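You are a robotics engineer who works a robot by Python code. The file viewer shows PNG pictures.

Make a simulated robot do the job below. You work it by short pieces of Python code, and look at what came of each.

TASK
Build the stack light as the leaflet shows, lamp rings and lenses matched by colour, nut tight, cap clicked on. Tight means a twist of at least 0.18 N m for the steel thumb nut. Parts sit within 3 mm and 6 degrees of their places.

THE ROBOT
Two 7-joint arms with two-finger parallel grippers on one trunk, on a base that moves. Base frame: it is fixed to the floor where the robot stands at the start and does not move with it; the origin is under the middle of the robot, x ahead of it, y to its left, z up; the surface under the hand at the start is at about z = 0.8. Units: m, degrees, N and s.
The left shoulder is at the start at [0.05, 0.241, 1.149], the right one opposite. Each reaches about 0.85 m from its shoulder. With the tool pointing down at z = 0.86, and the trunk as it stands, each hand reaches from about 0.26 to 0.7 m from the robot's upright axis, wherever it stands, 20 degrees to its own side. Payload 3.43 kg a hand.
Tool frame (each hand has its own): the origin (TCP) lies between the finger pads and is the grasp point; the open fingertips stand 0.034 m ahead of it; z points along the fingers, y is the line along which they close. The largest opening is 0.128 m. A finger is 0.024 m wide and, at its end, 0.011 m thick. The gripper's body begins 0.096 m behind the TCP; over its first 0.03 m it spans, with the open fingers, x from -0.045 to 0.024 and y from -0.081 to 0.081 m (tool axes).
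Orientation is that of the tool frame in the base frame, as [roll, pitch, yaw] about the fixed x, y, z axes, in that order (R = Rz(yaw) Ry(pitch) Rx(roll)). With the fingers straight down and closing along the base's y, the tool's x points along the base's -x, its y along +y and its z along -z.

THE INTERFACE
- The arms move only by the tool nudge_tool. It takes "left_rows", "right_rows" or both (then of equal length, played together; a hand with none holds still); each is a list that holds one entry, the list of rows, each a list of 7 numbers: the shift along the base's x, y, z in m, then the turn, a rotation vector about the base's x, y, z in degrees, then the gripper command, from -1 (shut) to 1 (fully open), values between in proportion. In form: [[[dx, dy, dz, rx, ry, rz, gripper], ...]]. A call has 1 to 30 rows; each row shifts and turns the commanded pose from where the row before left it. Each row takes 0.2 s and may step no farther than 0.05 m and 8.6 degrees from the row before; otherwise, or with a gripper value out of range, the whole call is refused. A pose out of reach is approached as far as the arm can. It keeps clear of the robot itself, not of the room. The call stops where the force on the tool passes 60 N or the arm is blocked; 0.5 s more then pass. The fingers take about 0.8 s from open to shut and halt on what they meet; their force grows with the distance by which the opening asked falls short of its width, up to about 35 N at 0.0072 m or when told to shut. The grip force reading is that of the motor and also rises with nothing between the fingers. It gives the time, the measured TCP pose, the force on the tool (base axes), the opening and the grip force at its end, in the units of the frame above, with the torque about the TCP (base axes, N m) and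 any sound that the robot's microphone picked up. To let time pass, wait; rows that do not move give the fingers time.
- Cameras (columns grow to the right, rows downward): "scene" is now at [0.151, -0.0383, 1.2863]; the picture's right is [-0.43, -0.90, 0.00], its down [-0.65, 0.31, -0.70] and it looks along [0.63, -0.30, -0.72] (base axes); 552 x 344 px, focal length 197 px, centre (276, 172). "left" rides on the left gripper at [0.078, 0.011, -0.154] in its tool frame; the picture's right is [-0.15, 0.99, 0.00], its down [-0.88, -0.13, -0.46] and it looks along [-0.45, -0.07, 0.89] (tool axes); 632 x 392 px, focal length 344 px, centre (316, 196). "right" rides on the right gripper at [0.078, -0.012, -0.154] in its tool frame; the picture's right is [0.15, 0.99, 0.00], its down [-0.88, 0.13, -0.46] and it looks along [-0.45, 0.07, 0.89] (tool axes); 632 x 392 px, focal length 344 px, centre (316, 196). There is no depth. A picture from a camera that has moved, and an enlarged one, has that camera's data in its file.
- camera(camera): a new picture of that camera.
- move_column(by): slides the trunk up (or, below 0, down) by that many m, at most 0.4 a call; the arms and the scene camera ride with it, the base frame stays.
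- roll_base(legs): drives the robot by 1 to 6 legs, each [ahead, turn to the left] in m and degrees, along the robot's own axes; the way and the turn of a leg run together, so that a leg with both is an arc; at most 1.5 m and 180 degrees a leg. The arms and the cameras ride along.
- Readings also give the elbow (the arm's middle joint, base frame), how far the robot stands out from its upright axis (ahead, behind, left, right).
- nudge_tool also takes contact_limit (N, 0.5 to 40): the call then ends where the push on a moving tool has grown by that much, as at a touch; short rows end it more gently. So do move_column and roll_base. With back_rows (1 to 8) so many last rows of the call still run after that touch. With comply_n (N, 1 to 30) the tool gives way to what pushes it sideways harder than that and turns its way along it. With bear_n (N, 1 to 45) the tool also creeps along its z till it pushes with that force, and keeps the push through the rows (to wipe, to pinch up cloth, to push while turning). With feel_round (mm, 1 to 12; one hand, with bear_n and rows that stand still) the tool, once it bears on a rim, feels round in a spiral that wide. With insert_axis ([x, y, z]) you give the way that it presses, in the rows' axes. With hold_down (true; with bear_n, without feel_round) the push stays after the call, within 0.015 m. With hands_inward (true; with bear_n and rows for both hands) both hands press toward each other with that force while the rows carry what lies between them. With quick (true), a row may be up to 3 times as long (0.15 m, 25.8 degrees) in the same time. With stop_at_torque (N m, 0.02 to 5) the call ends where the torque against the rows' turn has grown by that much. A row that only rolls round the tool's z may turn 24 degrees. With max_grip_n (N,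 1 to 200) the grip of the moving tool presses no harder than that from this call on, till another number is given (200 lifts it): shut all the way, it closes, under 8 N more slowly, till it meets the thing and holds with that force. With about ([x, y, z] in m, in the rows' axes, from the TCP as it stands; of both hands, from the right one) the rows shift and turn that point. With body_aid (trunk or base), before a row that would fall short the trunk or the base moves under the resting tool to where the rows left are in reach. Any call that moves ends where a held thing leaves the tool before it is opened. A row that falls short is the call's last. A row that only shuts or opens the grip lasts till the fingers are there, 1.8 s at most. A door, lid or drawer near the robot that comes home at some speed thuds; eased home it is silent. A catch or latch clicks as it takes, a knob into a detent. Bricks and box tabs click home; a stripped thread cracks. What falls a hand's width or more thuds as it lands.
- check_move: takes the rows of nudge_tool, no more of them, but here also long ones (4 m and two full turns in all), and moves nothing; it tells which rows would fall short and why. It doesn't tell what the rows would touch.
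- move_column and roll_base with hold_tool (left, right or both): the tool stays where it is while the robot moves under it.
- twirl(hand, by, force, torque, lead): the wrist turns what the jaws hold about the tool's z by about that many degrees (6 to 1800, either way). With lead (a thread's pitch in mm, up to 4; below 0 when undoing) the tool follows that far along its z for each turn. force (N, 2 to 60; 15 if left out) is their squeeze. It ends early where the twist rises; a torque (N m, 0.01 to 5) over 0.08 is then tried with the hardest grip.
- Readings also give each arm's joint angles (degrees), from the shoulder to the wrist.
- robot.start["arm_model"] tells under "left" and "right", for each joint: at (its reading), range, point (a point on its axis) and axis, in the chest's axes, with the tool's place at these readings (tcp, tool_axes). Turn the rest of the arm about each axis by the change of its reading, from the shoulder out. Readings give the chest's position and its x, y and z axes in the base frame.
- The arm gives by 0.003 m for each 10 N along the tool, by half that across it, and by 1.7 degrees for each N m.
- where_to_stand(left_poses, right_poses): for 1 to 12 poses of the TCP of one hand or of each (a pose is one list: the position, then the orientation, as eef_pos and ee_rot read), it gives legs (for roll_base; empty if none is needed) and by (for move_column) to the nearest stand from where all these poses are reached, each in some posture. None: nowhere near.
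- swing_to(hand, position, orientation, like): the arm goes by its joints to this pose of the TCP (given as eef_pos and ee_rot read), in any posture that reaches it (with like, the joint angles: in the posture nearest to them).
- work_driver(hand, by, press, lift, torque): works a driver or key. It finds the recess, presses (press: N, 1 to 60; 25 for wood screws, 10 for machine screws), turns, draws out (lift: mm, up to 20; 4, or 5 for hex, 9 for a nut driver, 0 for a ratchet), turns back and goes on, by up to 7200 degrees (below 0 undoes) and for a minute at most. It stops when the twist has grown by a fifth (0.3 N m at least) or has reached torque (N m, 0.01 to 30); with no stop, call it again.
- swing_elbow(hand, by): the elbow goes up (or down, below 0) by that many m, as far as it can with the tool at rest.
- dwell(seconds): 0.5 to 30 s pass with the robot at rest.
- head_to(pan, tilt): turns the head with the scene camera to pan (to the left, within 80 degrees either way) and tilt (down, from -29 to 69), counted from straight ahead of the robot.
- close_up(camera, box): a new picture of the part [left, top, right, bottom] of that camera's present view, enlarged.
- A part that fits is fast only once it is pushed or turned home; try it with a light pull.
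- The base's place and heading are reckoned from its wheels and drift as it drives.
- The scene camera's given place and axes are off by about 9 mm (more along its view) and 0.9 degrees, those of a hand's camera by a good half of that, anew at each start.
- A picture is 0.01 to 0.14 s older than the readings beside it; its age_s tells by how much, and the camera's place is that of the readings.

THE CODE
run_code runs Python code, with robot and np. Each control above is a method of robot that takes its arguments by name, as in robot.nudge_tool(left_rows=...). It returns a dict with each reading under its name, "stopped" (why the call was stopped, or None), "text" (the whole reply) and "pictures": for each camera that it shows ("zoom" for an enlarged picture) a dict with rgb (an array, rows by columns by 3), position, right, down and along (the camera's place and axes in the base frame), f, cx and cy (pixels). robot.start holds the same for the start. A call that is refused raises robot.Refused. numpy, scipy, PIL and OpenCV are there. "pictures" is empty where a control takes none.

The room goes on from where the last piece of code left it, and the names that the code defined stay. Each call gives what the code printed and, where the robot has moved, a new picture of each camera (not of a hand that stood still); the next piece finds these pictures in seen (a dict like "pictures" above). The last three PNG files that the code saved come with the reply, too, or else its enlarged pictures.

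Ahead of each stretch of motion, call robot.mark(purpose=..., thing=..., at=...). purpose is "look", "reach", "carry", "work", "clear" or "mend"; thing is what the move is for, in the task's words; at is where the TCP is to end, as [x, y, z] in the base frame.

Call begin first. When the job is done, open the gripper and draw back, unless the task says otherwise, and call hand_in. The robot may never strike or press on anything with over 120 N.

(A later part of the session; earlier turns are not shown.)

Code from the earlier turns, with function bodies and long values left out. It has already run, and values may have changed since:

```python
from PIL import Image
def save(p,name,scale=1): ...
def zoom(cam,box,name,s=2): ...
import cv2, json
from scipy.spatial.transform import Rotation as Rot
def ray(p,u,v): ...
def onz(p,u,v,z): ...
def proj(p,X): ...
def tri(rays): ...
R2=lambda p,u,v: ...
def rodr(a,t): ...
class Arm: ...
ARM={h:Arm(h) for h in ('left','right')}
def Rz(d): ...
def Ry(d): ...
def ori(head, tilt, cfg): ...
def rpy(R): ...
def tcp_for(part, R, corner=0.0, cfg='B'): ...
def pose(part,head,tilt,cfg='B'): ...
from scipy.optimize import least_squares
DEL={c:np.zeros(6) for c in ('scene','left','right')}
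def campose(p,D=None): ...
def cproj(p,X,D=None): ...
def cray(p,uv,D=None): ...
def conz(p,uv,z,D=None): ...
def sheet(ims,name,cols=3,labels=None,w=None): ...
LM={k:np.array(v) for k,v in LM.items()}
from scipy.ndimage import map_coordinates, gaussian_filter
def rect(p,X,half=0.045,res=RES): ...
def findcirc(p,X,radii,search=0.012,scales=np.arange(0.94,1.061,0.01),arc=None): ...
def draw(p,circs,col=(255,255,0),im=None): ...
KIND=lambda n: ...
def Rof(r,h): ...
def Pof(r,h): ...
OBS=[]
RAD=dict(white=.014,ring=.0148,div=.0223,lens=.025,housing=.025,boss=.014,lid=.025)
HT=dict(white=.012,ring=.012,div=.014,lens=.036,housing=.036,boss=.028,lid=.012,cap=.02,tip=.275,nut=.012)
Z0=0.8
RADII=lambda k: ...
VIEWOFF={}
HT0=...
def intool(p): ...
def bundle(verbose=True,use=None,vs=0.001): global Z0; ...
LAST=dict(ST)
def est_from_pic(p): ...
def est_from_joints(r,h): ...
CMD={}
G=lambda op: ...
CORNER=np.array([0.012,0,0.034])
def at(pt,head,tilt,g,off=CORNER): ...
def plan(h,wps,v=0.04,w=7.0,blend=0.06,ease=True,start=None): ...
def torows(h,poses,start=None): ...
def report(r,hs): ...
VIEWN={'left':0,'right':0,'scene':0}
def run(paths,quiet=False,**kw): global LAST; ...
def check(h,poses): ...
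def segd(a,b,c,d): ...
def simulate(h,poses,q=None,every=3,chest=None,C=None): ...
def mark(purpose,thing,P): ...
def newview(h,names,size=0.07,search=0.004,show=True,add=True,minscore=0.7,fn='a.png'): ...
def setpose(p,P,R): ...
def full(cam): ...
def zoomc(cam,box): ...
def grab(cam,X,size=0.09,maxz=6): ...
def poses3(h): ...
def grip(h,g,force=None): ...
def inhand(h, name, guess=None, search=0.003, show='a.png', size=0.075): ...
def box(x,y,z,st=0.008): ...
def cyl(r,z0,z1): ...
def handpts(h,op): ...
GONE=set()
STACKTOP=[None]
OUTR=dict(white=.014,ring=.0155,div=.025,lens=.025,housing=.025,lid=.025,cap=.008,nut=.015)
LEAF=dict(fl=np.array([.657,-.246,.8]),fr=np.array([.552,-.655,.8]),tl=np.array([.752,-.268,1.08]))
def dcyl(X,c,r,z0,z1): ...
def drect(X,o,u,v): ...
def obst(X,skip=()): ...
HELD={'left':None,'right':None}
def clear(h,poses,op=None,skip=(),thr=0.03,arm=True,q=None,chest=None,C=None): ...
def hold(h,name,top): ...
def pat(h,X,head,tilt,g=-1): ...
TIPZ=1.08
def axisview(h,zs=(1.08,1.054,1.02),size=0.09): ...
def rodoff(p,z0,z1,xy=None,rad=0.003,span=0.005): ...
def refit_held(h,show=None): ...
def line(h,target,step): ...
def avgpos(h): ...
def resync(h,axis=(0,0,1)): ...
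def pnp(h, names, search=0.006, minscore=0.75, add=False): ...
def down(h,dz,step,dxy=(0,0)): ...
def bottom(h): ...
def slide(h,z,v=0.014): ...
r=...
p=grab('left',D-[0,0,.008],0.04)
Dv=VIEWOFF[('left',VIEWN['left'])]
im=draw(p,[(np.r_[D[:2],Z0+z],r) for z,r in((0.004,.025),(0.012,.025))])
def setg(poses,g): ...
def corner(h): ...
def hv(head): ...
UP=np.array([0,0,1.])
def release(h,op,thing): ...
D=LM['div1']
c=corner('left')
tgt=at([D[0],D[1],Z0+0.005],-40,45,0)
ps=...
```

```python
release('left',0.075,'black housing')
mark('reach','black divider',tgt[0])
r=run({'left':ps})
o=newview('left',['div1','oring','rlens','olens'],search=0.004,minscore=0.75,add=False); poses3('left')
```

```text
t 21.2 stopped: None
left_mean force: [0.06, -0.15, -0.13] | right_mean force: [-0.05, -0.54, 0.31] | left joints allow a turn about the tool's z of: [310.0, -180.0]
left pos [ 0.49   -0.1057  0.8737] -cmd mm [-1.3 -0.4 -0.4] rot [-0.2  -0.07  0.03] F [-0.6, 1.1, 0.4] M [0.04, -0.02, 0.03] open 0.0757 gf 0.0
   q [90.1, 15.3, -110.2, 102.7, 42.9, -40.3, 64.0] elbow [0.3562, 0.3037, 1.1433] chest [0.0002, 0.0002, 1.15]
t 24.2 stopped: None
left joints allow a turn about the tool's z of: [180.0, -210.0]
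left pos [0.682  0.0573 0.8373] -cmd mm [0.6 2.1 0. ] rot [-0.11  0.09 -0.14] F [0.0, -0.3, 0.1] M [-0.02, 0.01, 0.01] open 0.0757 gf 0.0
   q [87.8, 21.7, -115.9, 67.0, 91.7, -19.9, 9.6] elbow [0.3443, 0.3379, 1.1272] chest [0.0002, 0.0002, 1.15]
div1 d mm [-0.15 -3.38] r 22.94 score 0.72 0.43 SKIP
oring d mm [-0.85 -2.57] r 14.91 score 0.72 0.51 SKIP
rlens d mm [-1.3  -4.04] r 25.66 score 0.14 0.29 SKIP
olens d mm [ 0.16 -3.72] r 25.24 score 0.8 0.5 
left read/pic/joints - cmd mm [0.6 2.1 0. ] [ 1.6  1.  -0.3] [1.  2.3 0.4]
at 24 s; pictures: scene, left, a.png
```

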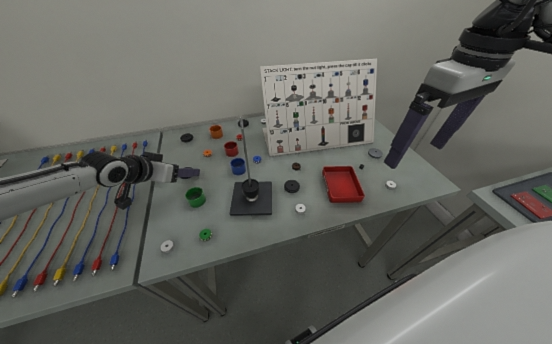

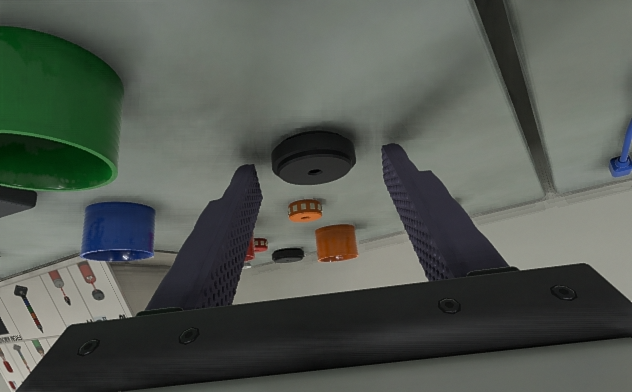

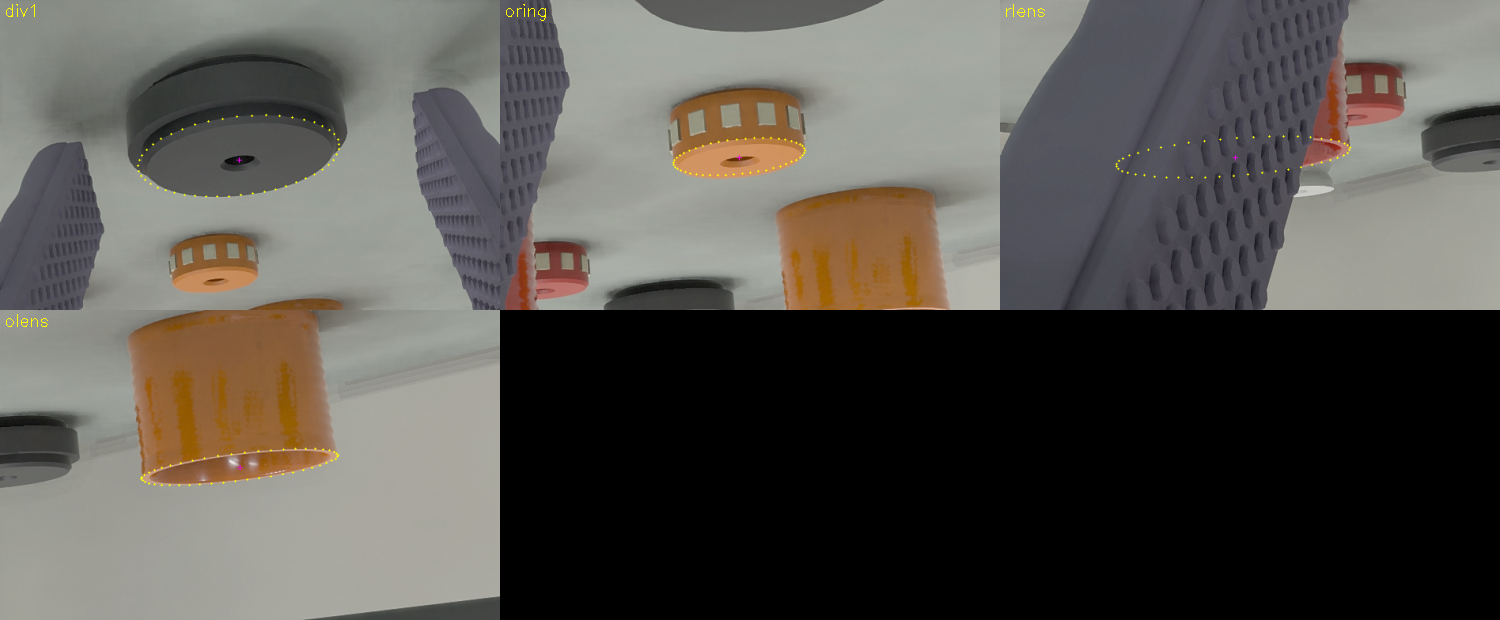

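```python
r=grip('left',-1,15)
RADII=lambda k:[RAD[k],RAD[k]-.002] if k in('lens','housing') else [RAD[k],0.0044] if k=='div' else [RAD[k]]
RAD['div']=0.0214; HT['div']=0.016; HT0['div']=(0.016,0.001)
for n in('div1','div2','div3','div4'): LM[n][2]=Z0+0.016
ims=[]
for ob in OBS:
    if KIND(ob['name'])=='div':
        X=conz(ob['p'],ob['uv'],Z0+0.016); f=findcirc(ob['p'],X,RADII('div'),search=0.003,scales=np.arange(0.98,1.021,0.01))
        print(ob['view'],ob['name'],f['C'],round(f['r']*1000,2),round(f['score'],2),round(f['inl'],2)); ob.update(uv=f['uv'],ang=f['ang'] if f['inl']>0.5 else 0)
        ims.append(draw(ob['p'],[(f['C'],f['r'])]))
sheet(ims,'b.png',cols=3,w=500)
f=bundle(False)
fd=inhand('left','div1',search=0.005,size=0.055)
```

```text
t 26.2 stopped: None
left_mean force: [-0.03, 0.14, 0.01] | right_mean force: [0.07, -0.06, -0.16] | left joints allow a turn about the tool's z of: [180.0, -210.0]
left pos [0.6819 0.0568 0.8389] -cmd mm [0.5 1.6 1.6] rot [ 0.01  0.12 -0.07] F [0.2, -0.8, -0.2] M [0.0, 0.03, 0.01] open 0.0491 gf 13.3
   q [87.9, 21.7, -116.0, 67.3, 91.3, -19.9, 10.2] elbow [0.3438, 0.3393, 1.1266] chest [0.0002, 0.0002, 1.15]
('scene', 0) div1 [0.6913 0.0448 0.8158] 22.09 0.64 0.64
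('scene', 0) div2 [0.8955 0.0149 0.8158] 22.15 0.63 0.51
('left', 0) div1 [0.6907 0.0446 0.8158] 22.09 0.61 0.64
('right', 0) div3 [ 0.4885 -0.2481  0.8158] 21.02 0.63 0.62
('left', 1) div2 [0.8983 0.0148 0.8158] 20.91 0.68 0.8
('left', 1) div4 [ 0.9023 -0.2289  0.8158] 21.01 0.74 0.79
('left', 4) div4 [ 0.9048 -0.2291  0.8158] 21.06 0.64 0.82
('scene', 0) div4 [ 0.8984 -0.2271  0.8158] 22.1 0.42 0.37
('left', 8) div3 [ 0.4875 -0.245   0.8158] 20.57 0.69 0.78
cost 39.8 n 50 Z0 0.7994 pad [0.0118 0.0646]
scene [-0.18  0.19  0.17] [-7.5  3.7 -6.5]
left [0.5  0.12 0.31] [-2.9  0.3 -7. ]
right [ 0.25  0.05 -0.23] [-3.1 -9.6 14.2]
{'boss': 29.55, 'div': 15.86, 'housing': 35.96, 'lens': 35.97, 'lid': 12.0, 'ring': 12.25, 'white': 12.06} {'boss': 14.1, 'div': 21.03, 'housing': 24.9, 'lens': 24.92, 'lid': 25.1, 'ring': 15.07, 'white': 14.09}
(('scene', 0), 'div4', array([-0.01, -0.95]), 0.0)
('left', 0) [-0.09  0.01 -0.02] [0.19 0.49 0.12]
('left', 1) [ 0.04 -0.01  0.04] [-0.1  -0.28  0.52]
('left', 2) [ 0.   -0.02  0.02] [-0.44  0.06  0.05]
('left', 4) [ 0.09 -0.03 -0.09] [-0.41 -0.39 -0.26]
('left', 8) [-0.04  0.04  0.01] [ 0.36  0.51 -0.62]
('right', 0) [ 0.02  0.   -0.05] [-0.11 -0.25 -0.06]
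by height [0.6933 0.0452 0.8153] by size [0.6947 0.0439 0.8145] score 0.9 0.93
in tool [ 0.0045 -0.      0.0266] [ 0.0038 -0.0001  0.0284]
at 26 s; pictures: scene, left, b.png, a.png
```

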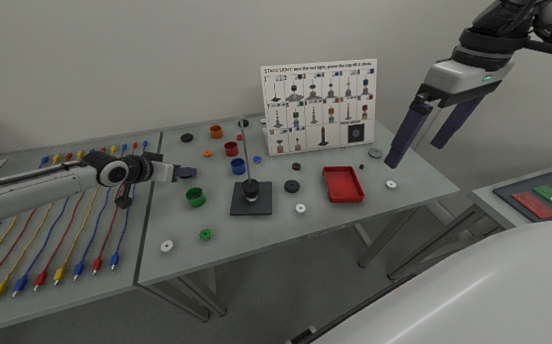

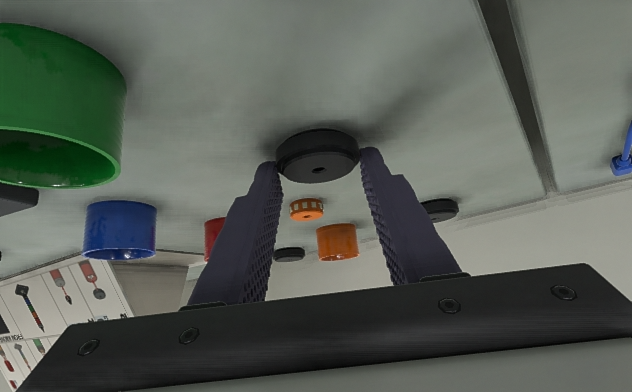

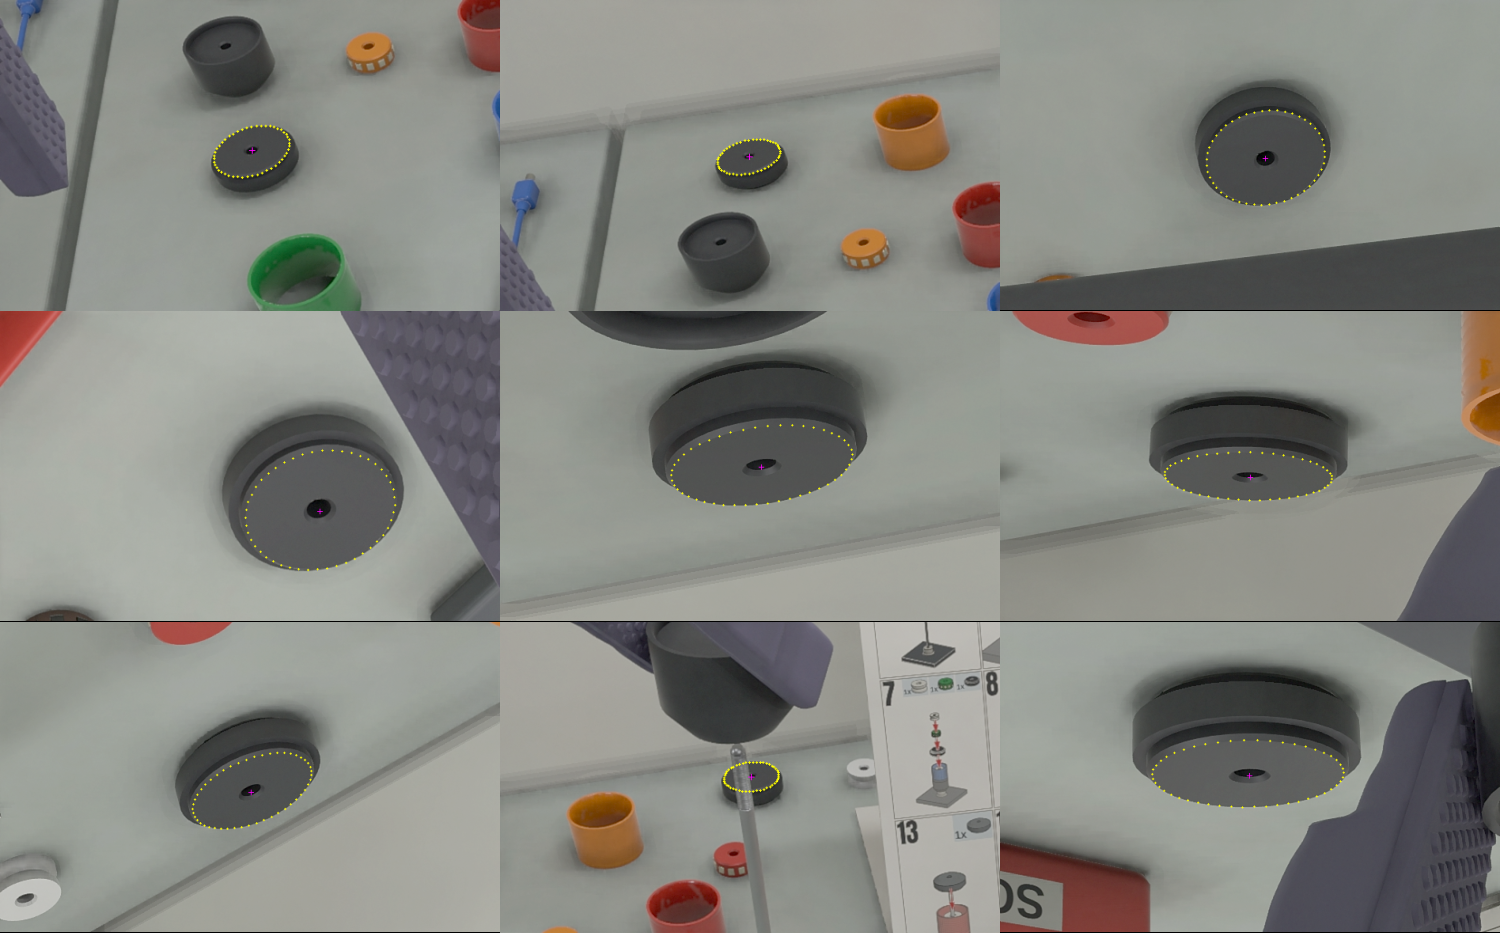

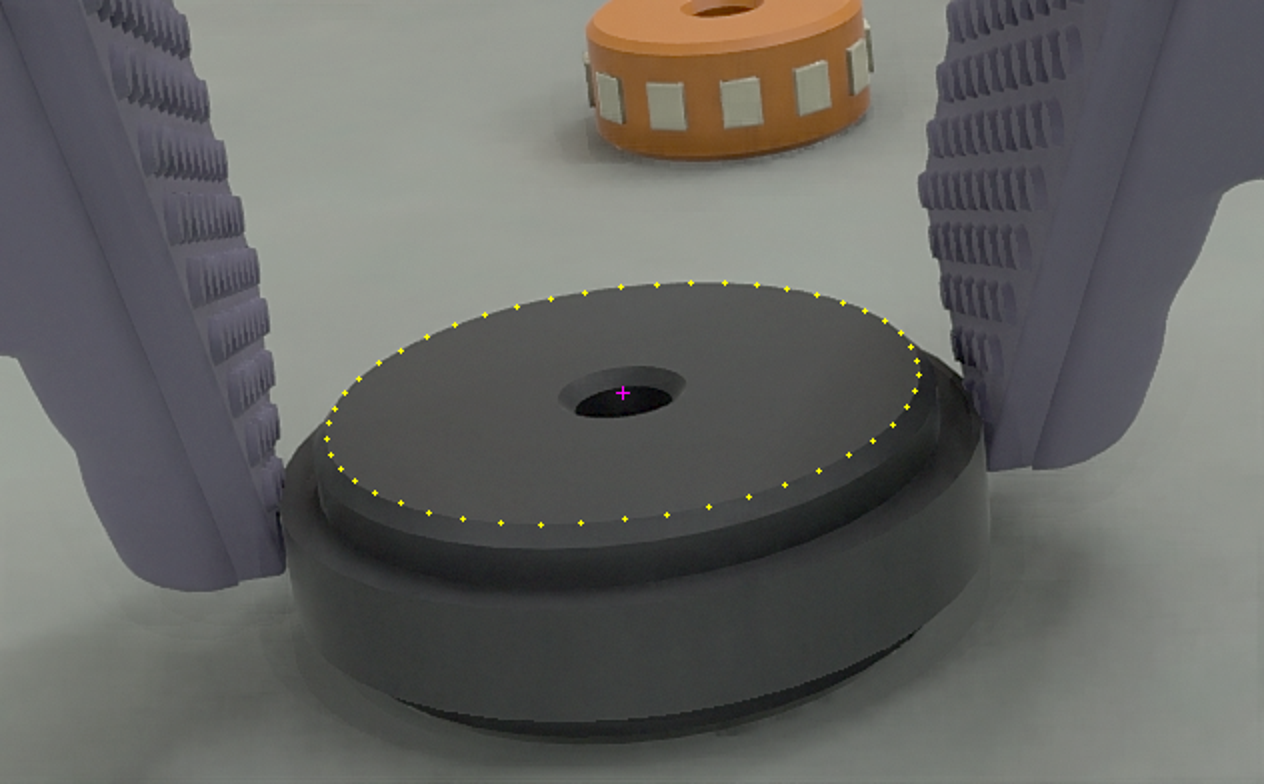

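```python
MODEL=dict(div=[[.0209,.016,'all'],[.0044,.016,'all'],[.02497,.012,'near'],[.02497,.004,'near']],
 white=[[.01398,.012,'all'],[.0044,.012,'all'],[.01398,0,'near']],
 ring=[[.0143,.012,'all'],[.0044,.012,'all'],[.01498,.0113,'near'],[.01498,.0007,'near']],
 lens=[[.0249,.036,'all'],[.0229,.036,'all'],[.0249,0,'near']])
def fitmodel(p,k,B0,free=(),tilt=True,wds=(8,4,2.5),model=None,show=None,fixz=False):
    M=[list(m) for m in (model or MODEL[k])]; o,_=campose(p); az=np.arctan2(o[1]-B0[1],o[0]-B0[0])
    L=np.log(gaussian_filter(p['rgb'].astype(float),(0.8,0.8,0))+12); H,W=L.shape[:2]
    ths=[az+(np.linspace(0,2*np.pi,max(24,int(m[0]*5000)),endpoint=False) if m[2]=='all' else np.linspace(-1.35,1.35,50)+(np.pi if m[2]=='far' else 0)) for m in M]
    def pts(x,dth=0):
        R=Rot.from_rotvec([x[3],x[4],0]).as_matrix(); mm=[[m[0],m[1]] for m in M]
        for j,(i,w) in enumerate(free): mm[i][w]=x[5+j]
        return np.vstack([np.stack([r*np.cos(t+dth),r*np.sin(t+dth),z+0*t],1) for (r,z),t in zip(mm,ths)])@R.T+x[:3]
    x=np.r_[B0,0,0,[M[i][w] for i,w in free]]
    for wd in wds:
        uv=cproj(p,pts(x)); tg=cproj(p,pts(x,0.01))-uv; n=np.stack([tg[:,1],-tg[:,0]],1); n/=np.linalg.norm(n,axis=1)[:,None]
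        off=np.arange(-wd-1,wd+1.01,0.25); Q=uv[:,None]+n[:,None]*off[None,:,None]-0.5
        prof=np.stack([map_coordinates(L[...,c],[Q[...,1],Q[...,0]],order=3,mode='nearest') for c in range(3)],-1)
        g=np.linalg.norm(np.gradient(prof,axis=1),axis=2)*4; gw=g*np.exp(-0.5*(off/wd)**2); kk=gw.argmax(1)
        ok=(kk>1)&(kk<len(off)-2)&(g.max(1)>0.02)&(uv[:,0]>3)&(uv[:,0]<W-3)&(uv[:,1]>3)&(uv[:,1]<H-3)
        E=uv+n*off[kk][:,None]
        f=least_squares(lambda x:np.r_[((cproj(p,pts(x))-E)*n).sum(1)[ok],x[3:5]/(0.05 if tilt else 1e-5),(x[2]-B0[2])/(1e-6 if fixz else 0.01)],x,loss='cauchy',f_scale=0.6,x_scale=0.001); x=f.x
    e=f.fun[:-3]; inl=(np.abs(e)<1).sum()/len(ok)
    im=np.clip((p['rgb']/255.)**0.6*255,0,255).astype(np.uint8)
    for u,v in cproj(p,pts(x))[::2]-0.5: cv2.circle(im,(int(round(u)),int(round(v))),1,(255,255,0),-1)
    if p['cam']!='scene': im=im[::-1,::-1]
    if show: Image.fromarray(im).resize((im.shape[1]*2,im.shape[0]*2)).save(show)
    return dict(B=x[:3],tilt=np.degrees(x[3:5]),free=x[5:],inl=round(float(inl),2),rms=round(float(np.median(np.abs(e))),2),im=im)
p=fd['p']; B0=fd['C']-[0,0,.016]
for fr,t in (([(0,0),(1,0)],False),([(0,0),(1,0)],True),([(0,0),(1,0),(2,1),(3,1)],True)):
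    m=fitmodel(p,'div',B0,free=fr,tilt=t,show='a.png'); print({k:v for k,v in m.items() if k!='im'},(m['B']-B0)*1000)
x=pnp('left',['oring','olens','glens','blens','div2'],minscore=0.6)
```

```text
{'B': array([0.6941, 0.0446, 0.7989]), 'tilt': array([-0.,  0.]), 'free': array([0.021 , 0.0045]), 'inl': 0.93, 'rms': 0.25} [ 0.7211 -0.5777 -0.3611]
{'B': array([0.6939, 0.0446, 0.7989]), 'tilt': array([-0.0705,  0.2147]), 'free': array([0.021 , 0.0045]), 'inl': 0.91, 'rms': 0.24} [ 0.5836 -0.5687 -0.3365]
{'B': array([0.6943, 0.0443, 0.7987]), 'tilt': array([-0.067 ,  0.2383]), 'free': array([0.0211, 0.0045, 0.0119, 0.0039]), 'inl': 0.91, 'rms': 0.23} [ 0.9582 -0.9197 -0.5509]
oring d mm [-2.91  1.2 ] r 14.7 score 0.75 0.52 
olens d mm [-5.43  2.74] r 24.72 score 0.81 0.66 
glens d mm [-0.66 -0.24] r 24.73 score 0.59 0.57 SKIP
blens d mm [-1.72  2.31] r 24.56 score 0.79 0.72 
div2 d mm [-2.7  0.2] r 20.64 score 0.57 0.49 SKIP
true-cmd: rot [ 0.02 -0.05  0.08] mm [0.61 0.92 0.76]
at 26 s; pictures: a.png
```

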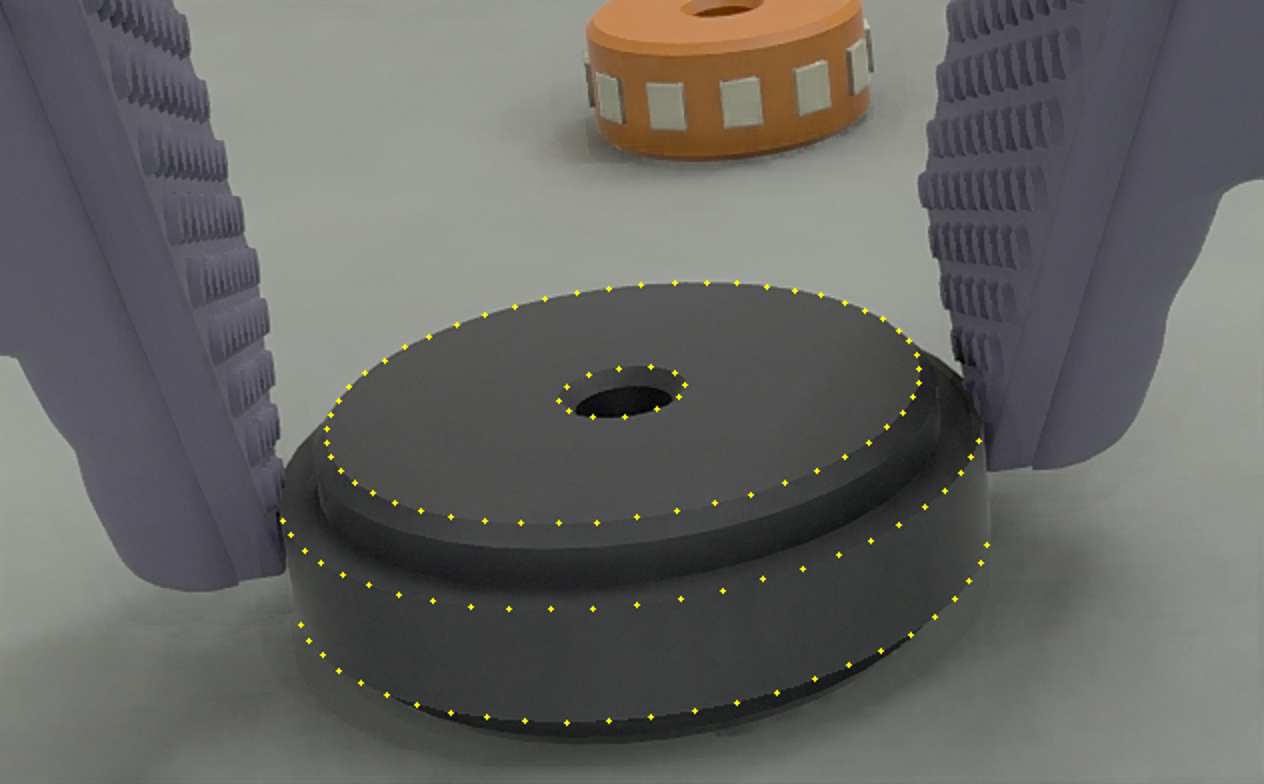

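```python
MODEL['div'][0][0]=0.021; MODEL['div'][1][0]=0.0045; MODEL['white'][1][0]=0.0045; MODEL['ring'][1][0]=0.0045
def holdB(h,name,Bc):
    c=CMD[h]; k=KIND(name); HELD[h]=dict(name=name,off=c['R'].T@(np.array(Bc)-c['P']),top=c['R'].T@(np.array(Bc)+[0,0,HT[k]]-c['P'])); GONE.add(name)
holdB('left','div1',[0.6942,0.0445,0.7988])
def measure_held(h,show='a.png',B0=None,wds=(8,4,2.5),free=()):
    k=KIND(HELD[h]['name']); full(h); B0=bottom(h) if B0 is None else B0
    p=grab(h,B0+[0,0,HT[k]/2],0.062 if k=='lens' else 0.05 if OUTR[k]>0.02 else 0.035); m=fitmodel(p,k,B0,show=show,wds=wds,free=free)
    print('held: moved mm',((m['B']-B0)*1000).round(2),'tilt',m['tilt'].round(2),'inl',m['inl'],'rms',m['rms'],m['free']); m['p']=p; return m
def rod_in_cmd(h,names,zr=(1.02,1.05)):
    x=pnp(h,names,minscore=0.7); c=CMD[h]; Rr=Rot.from_rotvec(x[:3]).as_matrix()
    T=np.r_[LM['boss'][:2],1.08]; Tc=c['P']+Rr.T@(T-c['P']-x[3:])     # tip as seen in the commanded frame
    p=grab(h,np.r_[Tc[:2],np.mean(zr)+0.01],0.07); ro=rodoff(p,*zr,xy=Tc[:2]); print('rod side offset',round(ro['off']*1000,2),'score',round(ro['score'],2),'w',ro['w'])
    Tc=Tc+ro['n']*ro['off']; print('tip-nominal mm',((Tc-T)*1000).round(2)); return Tc
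def scene_rod(zr=(1.0,1.05)):
    full('scene'); p=grab('scene',np.r_[LM['boss'][:2],np.mean(zr)],0.075); ro=rodoff(p,*zr); print('scene rod offset mm',round(ro['off']*1000,2),round(ro['score'],2))
B=LM['boss']; b=bottom('left')
ps=plan('left',[pat('left',b+[0,0,0.08],-40,45),pat('left',[0.56,-0.04,1.12],-48,45),pat('left',[B[0],B[1],TIPZ+0.012],-50,45)],blend=[0.04,0.06])
clear('left',ps,op=0.05)
mark('carry','black divider onto the rod',pat('left',[B[0],B[1],0.8613],-50,45)[0])
r=run({'left':ps})
m=measure_held('left'); holdB('left','div1',m['B'])
Tc=rod_in_cmd('left',['wR','burnt','rring','div4','w4','olens']); poses3('left'); scene_rod()
print('part-tip mm',((bottom('left')-Tc)*1000).round(2))
```

```text
14 rows; near: {'table': (0.02, 0), 'rod': (0.024, 12), 'part-rod': (0.019, 12)}
   ik err 0.0002 q end [ 127.   16. -105.   99.   98.  -43.   39.] min [  90.   16. -116.   69.   91.  -46.   12.] max [ 127.   27. -104.   99.  103.  -21.   39.] elbow [0.296 0.308 1.327]
t 29.5 stopped: None
left joints allow a turn about the tool's z of: [210.0, -170.0]
left pos [ 0.4917 -0.1049  1.1303] -cmd mm [-0.   1.1 -0.2] rot [ 0.02  0.29 -0.11] F [0.1, -0.2, 0.0] M [0.0, -0.05, -0.02] open 0.0491 gf 13.8
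   q [126.4, 16.2, -104.4, 98.9, 98.0, -44.0, 38.6] elbow [0.2944, 0.3094, 1.3243] chest [0.0003, 0.0003, 1.1498]
held: moved mm [-0.13 -0.02  0.06] tilt [-0.09  0.2 ] inl 0.95 rms 0.25 []
wR d mm [-0.06 -0.79] r 14.04 score 0.97 1.0 
burnt d mm [-0.36 -1.05] r 14.92 score 0.96 0.92 
rring d mm [-0.5  -1.13] r 14.89 score 0.96 0.73 
div4 d mm [-0.37 -1.19] r 20.92 score 0.66 0.82 SKIP
w4 d mm [-0.67 -1.07] r 14.11 score 0.97 1.0 
olens d mm [-0.59 -1.27] r 24.91 score 0.93 0.97 
true-cmd: rot [-0.  0. -0.] mm [0.16 1.4  0.38]
rod side offset -0.63 score 0.99 w 6.050000000000001
tip-nominal mm [-0.66 -1.78 -0.38]
left read/pic/joints - cmd mm [-0.   1.1 -0.2] [ 1.8 -0.  -0.1] [0.7 1.8 0.5]
scene rod offset mm 0.2 0.83
part-tip mm [ 0.53  1.76 12.43]
at 30 s; pictures: scene, left, a.png
```

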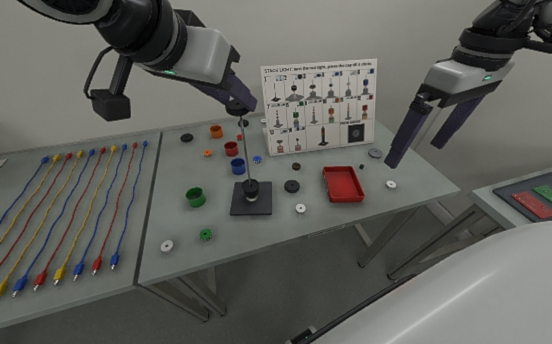

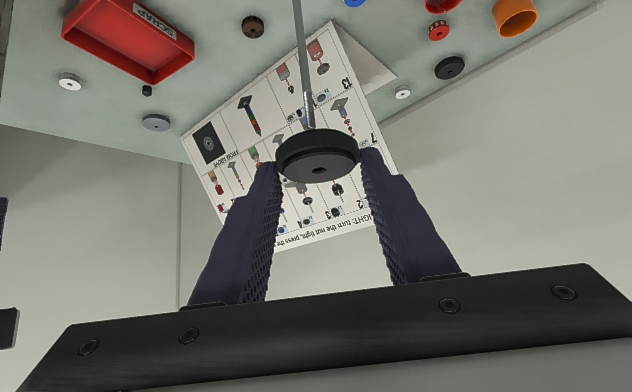

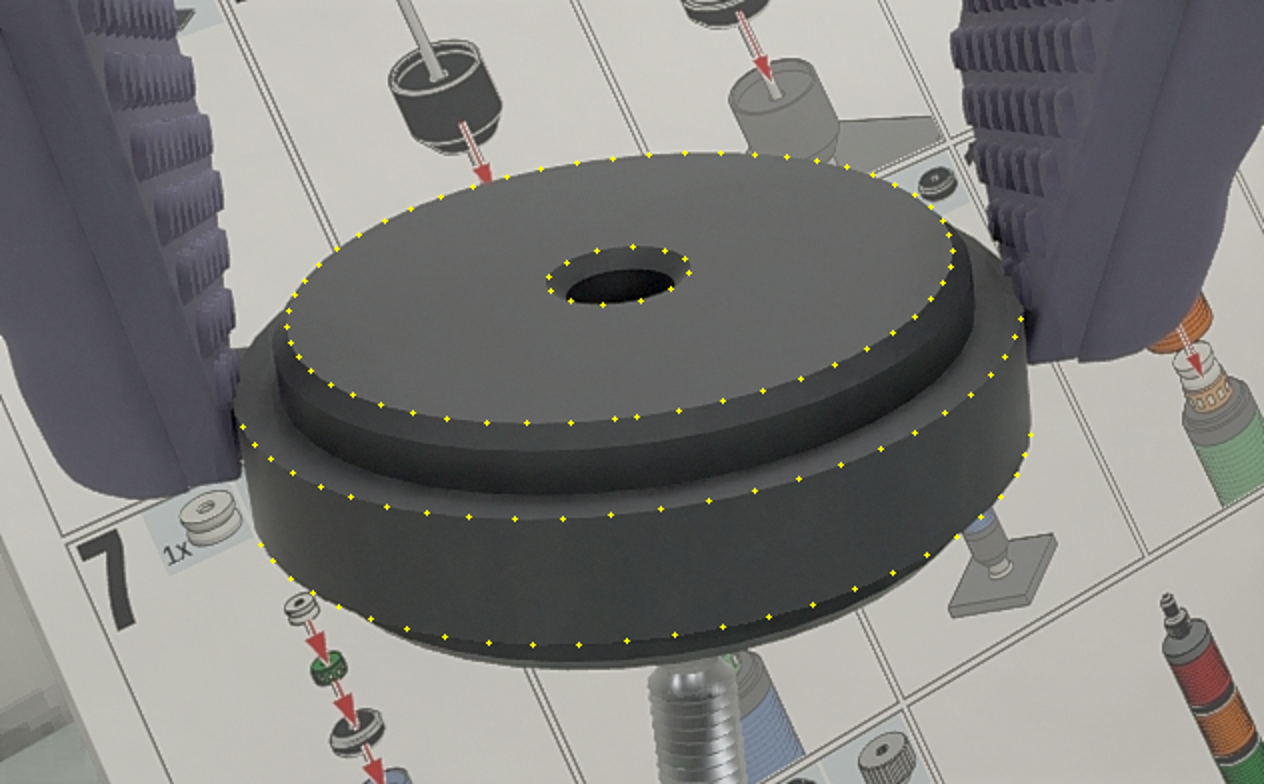

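```python
def thread(h,Tc,seat,limit=6,zin=1.045,v=0.016):
    T=np.r_[LM['boss'][:2],1.08]; CMD[h]['P']=CMD[h]['P']+(T-Tc)      # take the seen offset into the pose book-keeping
    c=CMD[h]; b=bottom(h); P1=c['P']+np.r_[T[:2]-b[:2],0]; 
    zs=[b[2]-0.003,b[2]-0.006]+list(np.arange(b[2]-0.0105,zin-0.002,-0.0045))
    r=run({h:[(P1+[0,0,z-b[2]],c['R'],c['g']) for z in zs]},contact_limit=limit,quiet=True)
    print('in:',r[h+'_force'])
    if r['stopped']: resync(h); print('bottom',bottom(h)); return False
    return seatit(h,seat,v)
def seatit(h,seat,v=0.016,gap=0.006):
    if bottom(h)[2]>seat+gap+0.002:
        r=run({h:slide(h,seat+gap,v)},quiet=True); print('slid:',r[h+'_force'])
        if r['stopped']: resync(h); return False
    r=run({h:down(h,bottom(h)[2]-seat+0.004,0.002)},contact_limit=4)
    if r['stopped']: resync(h)
    print('bottom',bottom(h),'seat expected',seat); return True
ok=thread('left',Tc,0.8613)
m=measure_held('left',show=None); p=grab('left',bottom('left'),0.085); Image.fromarray(draw(p,[])[::-1,::-1]).resize((1264,784)).save('a.png'); scene_rod(); poses3('left')
```

```text
in: [0.2, 0.6, 0.4]
slid: [0.2, 1.1, -1.2]
t 37.2 stopped: stopped in row 6 (left hand): the force on the tool changed by as much as was asked; the commanded pose now lies on the row's line, as far along as the tool got
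left joints allow a turn about the tool's z of: [320.0, -180.0] | stopped in row 6 (left hand): the force on the tool changed by as much as was asked; the commanded pose now lies on the row's line, as far along as the tool got
left pos [ 0.4908 -0.1072  0.9   ] -cmd mm [-1.1 -1.2  4.3] rot [0.15 0.13 0.1 ] F [0.0, 0.8, 0.5] M [0.01, -0.03, 0.01] open 0.0491 gf 13.6
   q [101.9, 11.8, -118.0, 103.6, 47.4, -34.6, 71.7] elbow [0.3515, 0.2884, 1.205] chest [0.0002, 0.0002, 1.149]
resync by [-0.3 -1.2  4.4]
bottom [ 0.5025 -0.1187  0.8617] seat expected 0.8613
held: moved mm [-0.15  0.33  0.19] tilt [0.05 0.09] inl 0.85 rms 0.24 []
scene rod offset mm 0.2 0.84
left read/pic/joints - cmd mm [-1.1 -1.2 -0.1] [ 0.4 -1.6 -0.2] [-0.3 -0.7  0.4]
at 37 s; pictures: scene, left, a.png
```

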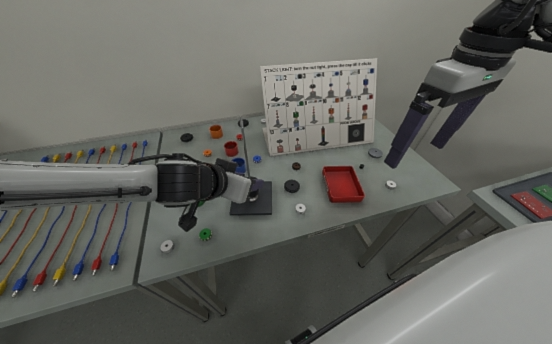

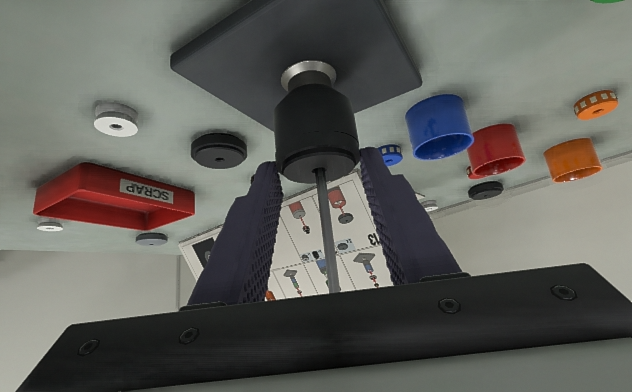

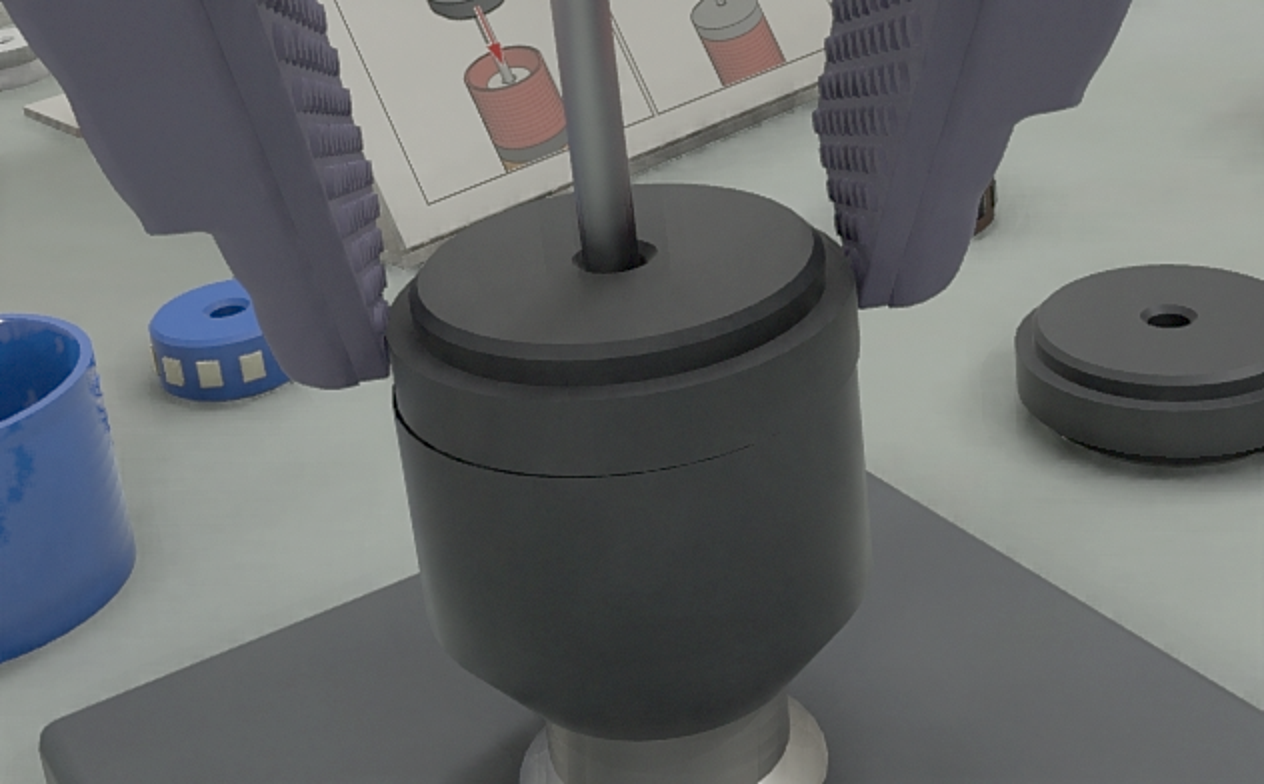

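```python
STACKTOP[0]=0.8775
# refine the leaflet's corners from two views
p0=zoomc('scene',[250,55,280,75]); p1=zoomc('scene',[258,145,288,165]); p2=zoomc('scene',[360,130,390,150])
sheet([p0['rgb'],p1['rgb'],p2['rgb']],'a.png',cols=3)
for p in (p0,p1,p2): print(p['f'],p['cx'],p['cy'])
Bq=LM['bring']
for hd in (10,20,30,40):
    P,R,g=at([Bq[0],Bq[1],Z0+0.002],hd,45,G(0.055)); X=handpts('right',0.055)@R.T+P
    print(hd,{k:round(float(v),3) for k,v in obst(X).items() if v<0.06})
wps=[at([0.48,-0.33,0.98],10,30,0),at(np.r_[Bq[:2],0.845]-hv(25)*0.025,25,45,0)]
psR=setg(plan('right',wps,v=0.035),G(0.055)); q=clear('right',psR,thr=0.05); check('right',psR)
c=corner('left'); W=LM['wL']
psL=setg(plan('left',[at(c-hv(-50)*0.06+UP*0.03,-50,45,-1),at(np.r_[W[:2],0.87]-hv(-55)*0.02,-55,45,-1)],blend=[0.03],v=0.035),G(0.075))
clear('left',psL,thr=0.05); check('left',psL)
```

```text
3154.9 452.0 1884.0
3154.9 324.0 444.0
3154.9 -1308.0 684.0
10 {'table': 0.002, 'rod': 0.026, 'plate': 0.046, 'leaflet': 0.009, 'stack': 0.02, 'div3': 0.046, 'bring': 0.012, 'blens': 0.006, 'rlens': 0.054}
20 {'table': 0.002, 'rod': 0.048, 'plate': 0.044, 'leaflet': 0.006, 'tray': 0.054, 'stack': 0.029, 'div3': 0.046, 'bring': 0.012, 'blens': 0.009}
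30 {'table': 0.002, 'plate': 0.044, 'leaflet': 0.002, 'tray': 0.048, 'stack': 0.046, 'div3': 0.047, 'bring': 0.012, 'blens': 0.01}
40 {'table': 0.002, 'plate': 0.046, 'leaflet': -0.001, 'tray': 0.05, 'div3': 0.059, 'bring': 0.012, 'burnt': 0.06, 'blens': 0.01}
15 rows; near: {'table': (0.046, 14), 'leaflet': (0.018, 14), 'bring': (0.04, 14), 'blens': (0.03, 14)}
   ik err 0.0137 q end [  46.   46.  -48.   98. -129.   56. -164.] min [  46.   46.  -48.   98. -129.   56. -164.] max [  59.   89.  -30.  122.  -76.  111. -147.] elbow [ 0.222 -0.453  1.001]
15 rows: every row is in reach
11 rows; near: {'rod': (0.034, 0), 'stack': (0.013, 0)}
   ik err 0.0002 q end [ 120.   63. -143.  129.   71.  -18.   17.] min [ 103.   14. -143.  107.   43.  -38.   17.] max [ 121.   63. -118.  129.   71.  -17.   74.] elbow [0.19  0.512 1.212]
11 rows: every row is in reach
at 37 s; pictures: scene, a.png
```

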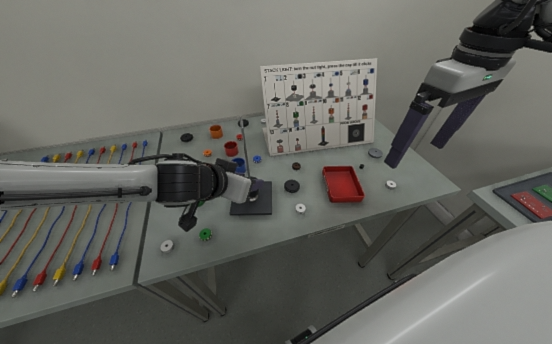

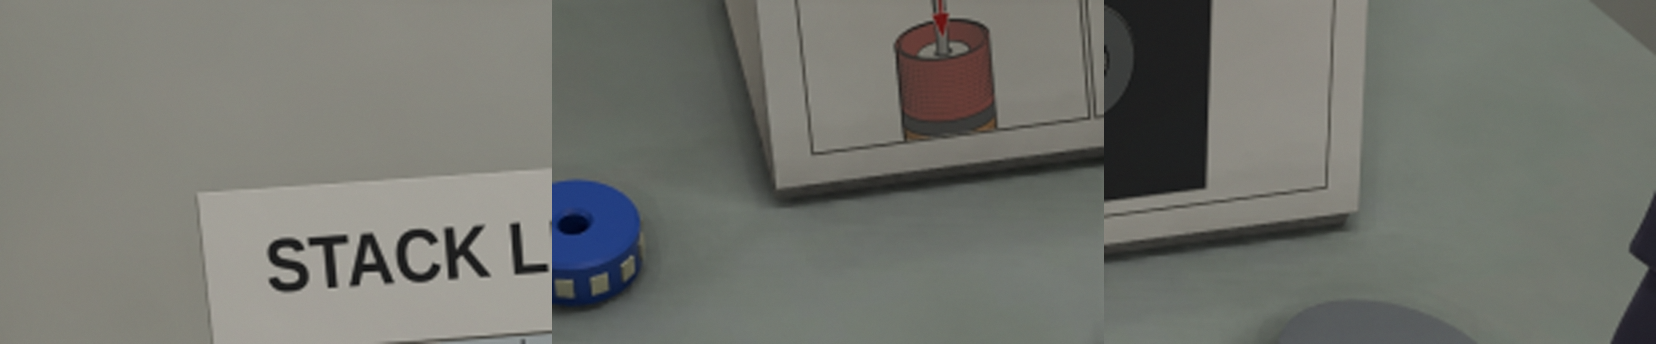

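```python
LEAF['fl']=conz(p1,(225,188),Z0+0.003); LEAF['fr']=conz(p2,(1357-1104,211),Z0+0.003)
u=LEAF['fr']-LEAF['fl']; u/=np.linalg.norm(u); o,d=cray(p0,(198,192)); LEAF['tl']=o+d*((LEAF['fl']-o)@u)/(d@u); print(LEAF)
def iksw(h,P,R,q0,j3,chest=None,C=None):
    # posture with a given third joint angle
    chest=np.array(LAST['chest position']) if chest is None else chest; C=np.array(LAST['chest axes']).T if C is None else C
    A=ARM[h]; p=C.T@(P-chest); Rt=C.T@R
    def res(q):
        x,RR,_,_=A.fk(q); return np.r_[x-p,0.3*Rot.from_matrix(RR@Rt.T).as_rotvec(),0.05*(q[2]-np.radians(j3))]
    f=least_squares(res,np.radians(q0)); J=A.fk(f.x)[2]@C.T+chest
    return np.degrees(f.x),np.linalg.norm(f.fun[:6]),J
for nm,(P,R,g) in dict(grasp=at([Bq[0],Bq[1],Z0+0.002],12,45,0),top=at([B[0],B[1],1.09],45,45,0),low=at([B[0],B[1],0.88],45,45,0),div3=at([.489,-.248,.805],30,45,0),wN=at([.4045,-.23,.805],45,45,0),wR=at([.358,-.533,.805],-20,45,0)).items():
    for j3 in(-50,-70,-90,-110):
        q,e,J=iksw('right',P,R,[80,30,j3,90,-110,50,-140],j3); print(nm,q.round(0),round(e,4),J[3].round(2))
for hd in (5,10,15):
    P,R,g=at([Bq[0],Bq[1],Z0+0.002],hd,45,0); X=handpts('right',0.046)@R.T+P
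    print(hd,{k:round(float(v),3) for k,v in obst(X).items() if v<0.05})
```

```text
{'fl': array([ 0.6559, -0.2463,  0.8024]), 'fr': array([ 0.5514, -0.6553,  0.8024]), 'tl': array([ 0.801 , -0.2834,  1.0642])}
grasp [  44.   37.  -50.   92. -149.   59. -147.] 0.0 [ 0.24 -0.41  0.97]
grasp [  57.   43.  -70.   92. -144.   52. -135.] 0.0 [ 0.26 -0.44  1.02]
grasp [  71.   44.  -90.   92. -142.   45. -123.] 0.0 [ 0.27 -0.44  1.07]
grasp [  85.   43. -110.   92. -141.   39. -111.] 0.0 [ 0.29 -0.44  1.12]
top [  81.   51.  -50.  117.  -95.   79. -161.] 0.0 [ 0.26 -0.47  1.13]
top [  97.   57.  -70.  117.  -89.   68. -161.] 0.0 [ 0.23 -0.49  1.18]
top [ 113.   58.  -90.  117.  -83.   59. -162.] 0.0 [ 0.22 -0.49  1.22]
top [ 130.   57. -110.  117.  -76.   49. -164.] 0.0 [ 0.2  -0.49  1.26]
low [  44.   54.  -50.  122. -121.   59. -167.] 0.0 [ 0.2  -0.48  1.02]
low [  61.   59.  -70.  122. -119.   50. -160.] 0.0 [ 0.21 -0.5   1.07]
low [  78.   61.  -90.  122. -119.   42. -154.] 0.0 [ 0.22 -0.5   1.11]
low [  95.   59. -110.  122. -120.   34. -147.] 0.0 [ 0.23 -0.5   1.16]
div3 [  27.   73.  -50.  122. -131.   38. -156.] 0.0 [ 0.11 -0.53  1.06]
div3 [  45.   76.  -70.  122. -134.   34. -149.] 0.0 [ 0.12 -0.54  1.09]
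div3 [  63.   77.  -90.  122. -137.   30. -143.] 0.0 [ 0.13 -0.54  1.11]
div3 [  81.   76. -110.  122. -140.   27. -137.] 0.0 [ 0.14 -0.54  1.13]
wN [  18.   86.  -50.  130. -118.   24. -175.] 0.0 [ 0.07 -0.55  1.12]
wN [  38.   87.  -70.  130. -119.   23. -174.] 0.0 [ 0.08 -0.55  1.13]
wN [  57.   87.  -90.  130. -120.   22. -172.] 0.0 [ 0.08 -0.55  1.13]
wN [  77.   87. -110.  130. -120.   21. -171.] 0.0 [ 0.08 -0.55  1.13]
wR [ -17.  122.  -50.  128. -209.   38.  -25.] 0.0 [ 0.11 -0.51  1.29]
wR [  16.  113.  -70.  128. -193.   32.  -55.] 0.0 [ 0.03 -0.53  1.25]
wR [  43.  111.  -90.  128. -180.   31.  -76.] 0.0 [-0.01 -0.54  1.22]
wR [  71.  113. -110.  128. -167.   32.  -97.] 0.0 [-0.05 -0.53  1.18]
5 {'table': 0.002, 'rod': 0.016, 'plate': 0.048, 'leaflet': 0.014, 'stack': 0.02, 'div3': 0.046, 'bring': 0.007, 'blens': 0.01}
10 {'table': 0.002, 'rod': 0.026, 'plate': 0.047, 'leaflet': 0.014, 'stack': 0.02, 'div3': 0.046, 'bring': 0.007, 'blens': 0.011}
15 {'table': 0.002, 'rod': 0.038, 'plate': 0.047, 'leaflet': 0.014, 'stack': 0.023, 'div3': 0.046, 'bring': 0.007, 'blens': 0.012}
at 37 s; pictures: none, as the robot has not moved
```

```python
LEAF['tl']=np.array([.757,-.272,1.08])
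for hd in (-20,-35,-50,-65,-80):
    ps_=setg(plan('left',[at(c-hv(-50)*0.06+UP*0.02,-50,45,-1),at(np.r_[W[:2],0.87]-hv(hd)*0.02,hd,45,-1),at(np.r_[W[:2],0.802],hd,45,-1)],blend=[0.03,0.03],v=0.035),G(0.075))
    print(hd); clear('left',ps_,thr=0.02)
wps=[at([0.50,-0.30,0.97],12,32,0),at(np.r_[Bq[:2],0.85]-hv(15)*0.03,15,45,0)]
psR=setg(plan('right',wps,v=0.035),G(0.046)); q=clear('right',psR,thr=0.05); check('right',psR)
```

```text
-20
12 rows; near: {'table': (0.003, 11), 'stack': (0.013, 0)}
   ik err 0.0103 q end [  91.   46. -126.  133.   13.  -60.   98.] min [  91.   14. -126.  107.   13.  -63.   73.] max [ 104.   50. -118.  140.   46.  -36.   98.] elbow [0.275 0.455 1.139]
-35
12 rows; near: {'table': (0.003, 11), 'stack': (0.013, 0)}
   ik err 0.0 q end [  93.   55. -128.  130.   15.  -40.   80.] min [  93.   14. -130.  107.   15.  -43.   73.] max [ 107.   59. -118.  138.   46.  -36.   80.] elbow [0.242 0.486 1.148]
-50
12 rows; near: {'table': (0.003, 11), 'stack': (0.013, 0)}
   ik err 0.0002 q end [  99.   58. -133.  124.   30.  -20.   55.] min [  99.   14. -143.  107.   30.  -38.   48.] max [ 117.   60. -118.  132.   46.  -20.   74.] elbow [0.228 0.495 1.163]
-65
12 rows; near: {'table': (0.003, 11), 'stack': (0.013, 0)}
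   ik err 0.1745 q end [ 108.   53. -143.  115.  -67.    7.  146.] min [ 102.   14. -143.  107.  -67.  -37.   39.] max [ 135.   56. -118.  128.   58.   11.  146.] elbow [0.243 0.481 1.193]
-80
12 rows; near: {'table': (0.003, 11), 'stack': (0.013, 0)}
   ik err 0.0819 q end [ 102.   52. -135.  105.  -33.   24.  101.] min [ 102.   14. -143.  105.  -34.  -37.   39.] max [ 126.   56. -118.  121.   63.   29.  116.] elbow [0.249 0.478 1.178]
15 rows; near: {'rod': (0.038, 14), 'leaflet': (0.03, 14), 'bring': (0.044, 14), 'blens': (0.033, 14)}
   ik err 0.015 q end [  46.   44.  -50.  103. -141.   63. -147.] min [  46.   44.  -50.  103. -141.   63. -147.] max [  60.   89.  -31.  122.  -76.  111. -146.] elbow [ 0.227 -0.447  0.998]
15 rows: every row is in reach
at 37 s; pictures: scene
```

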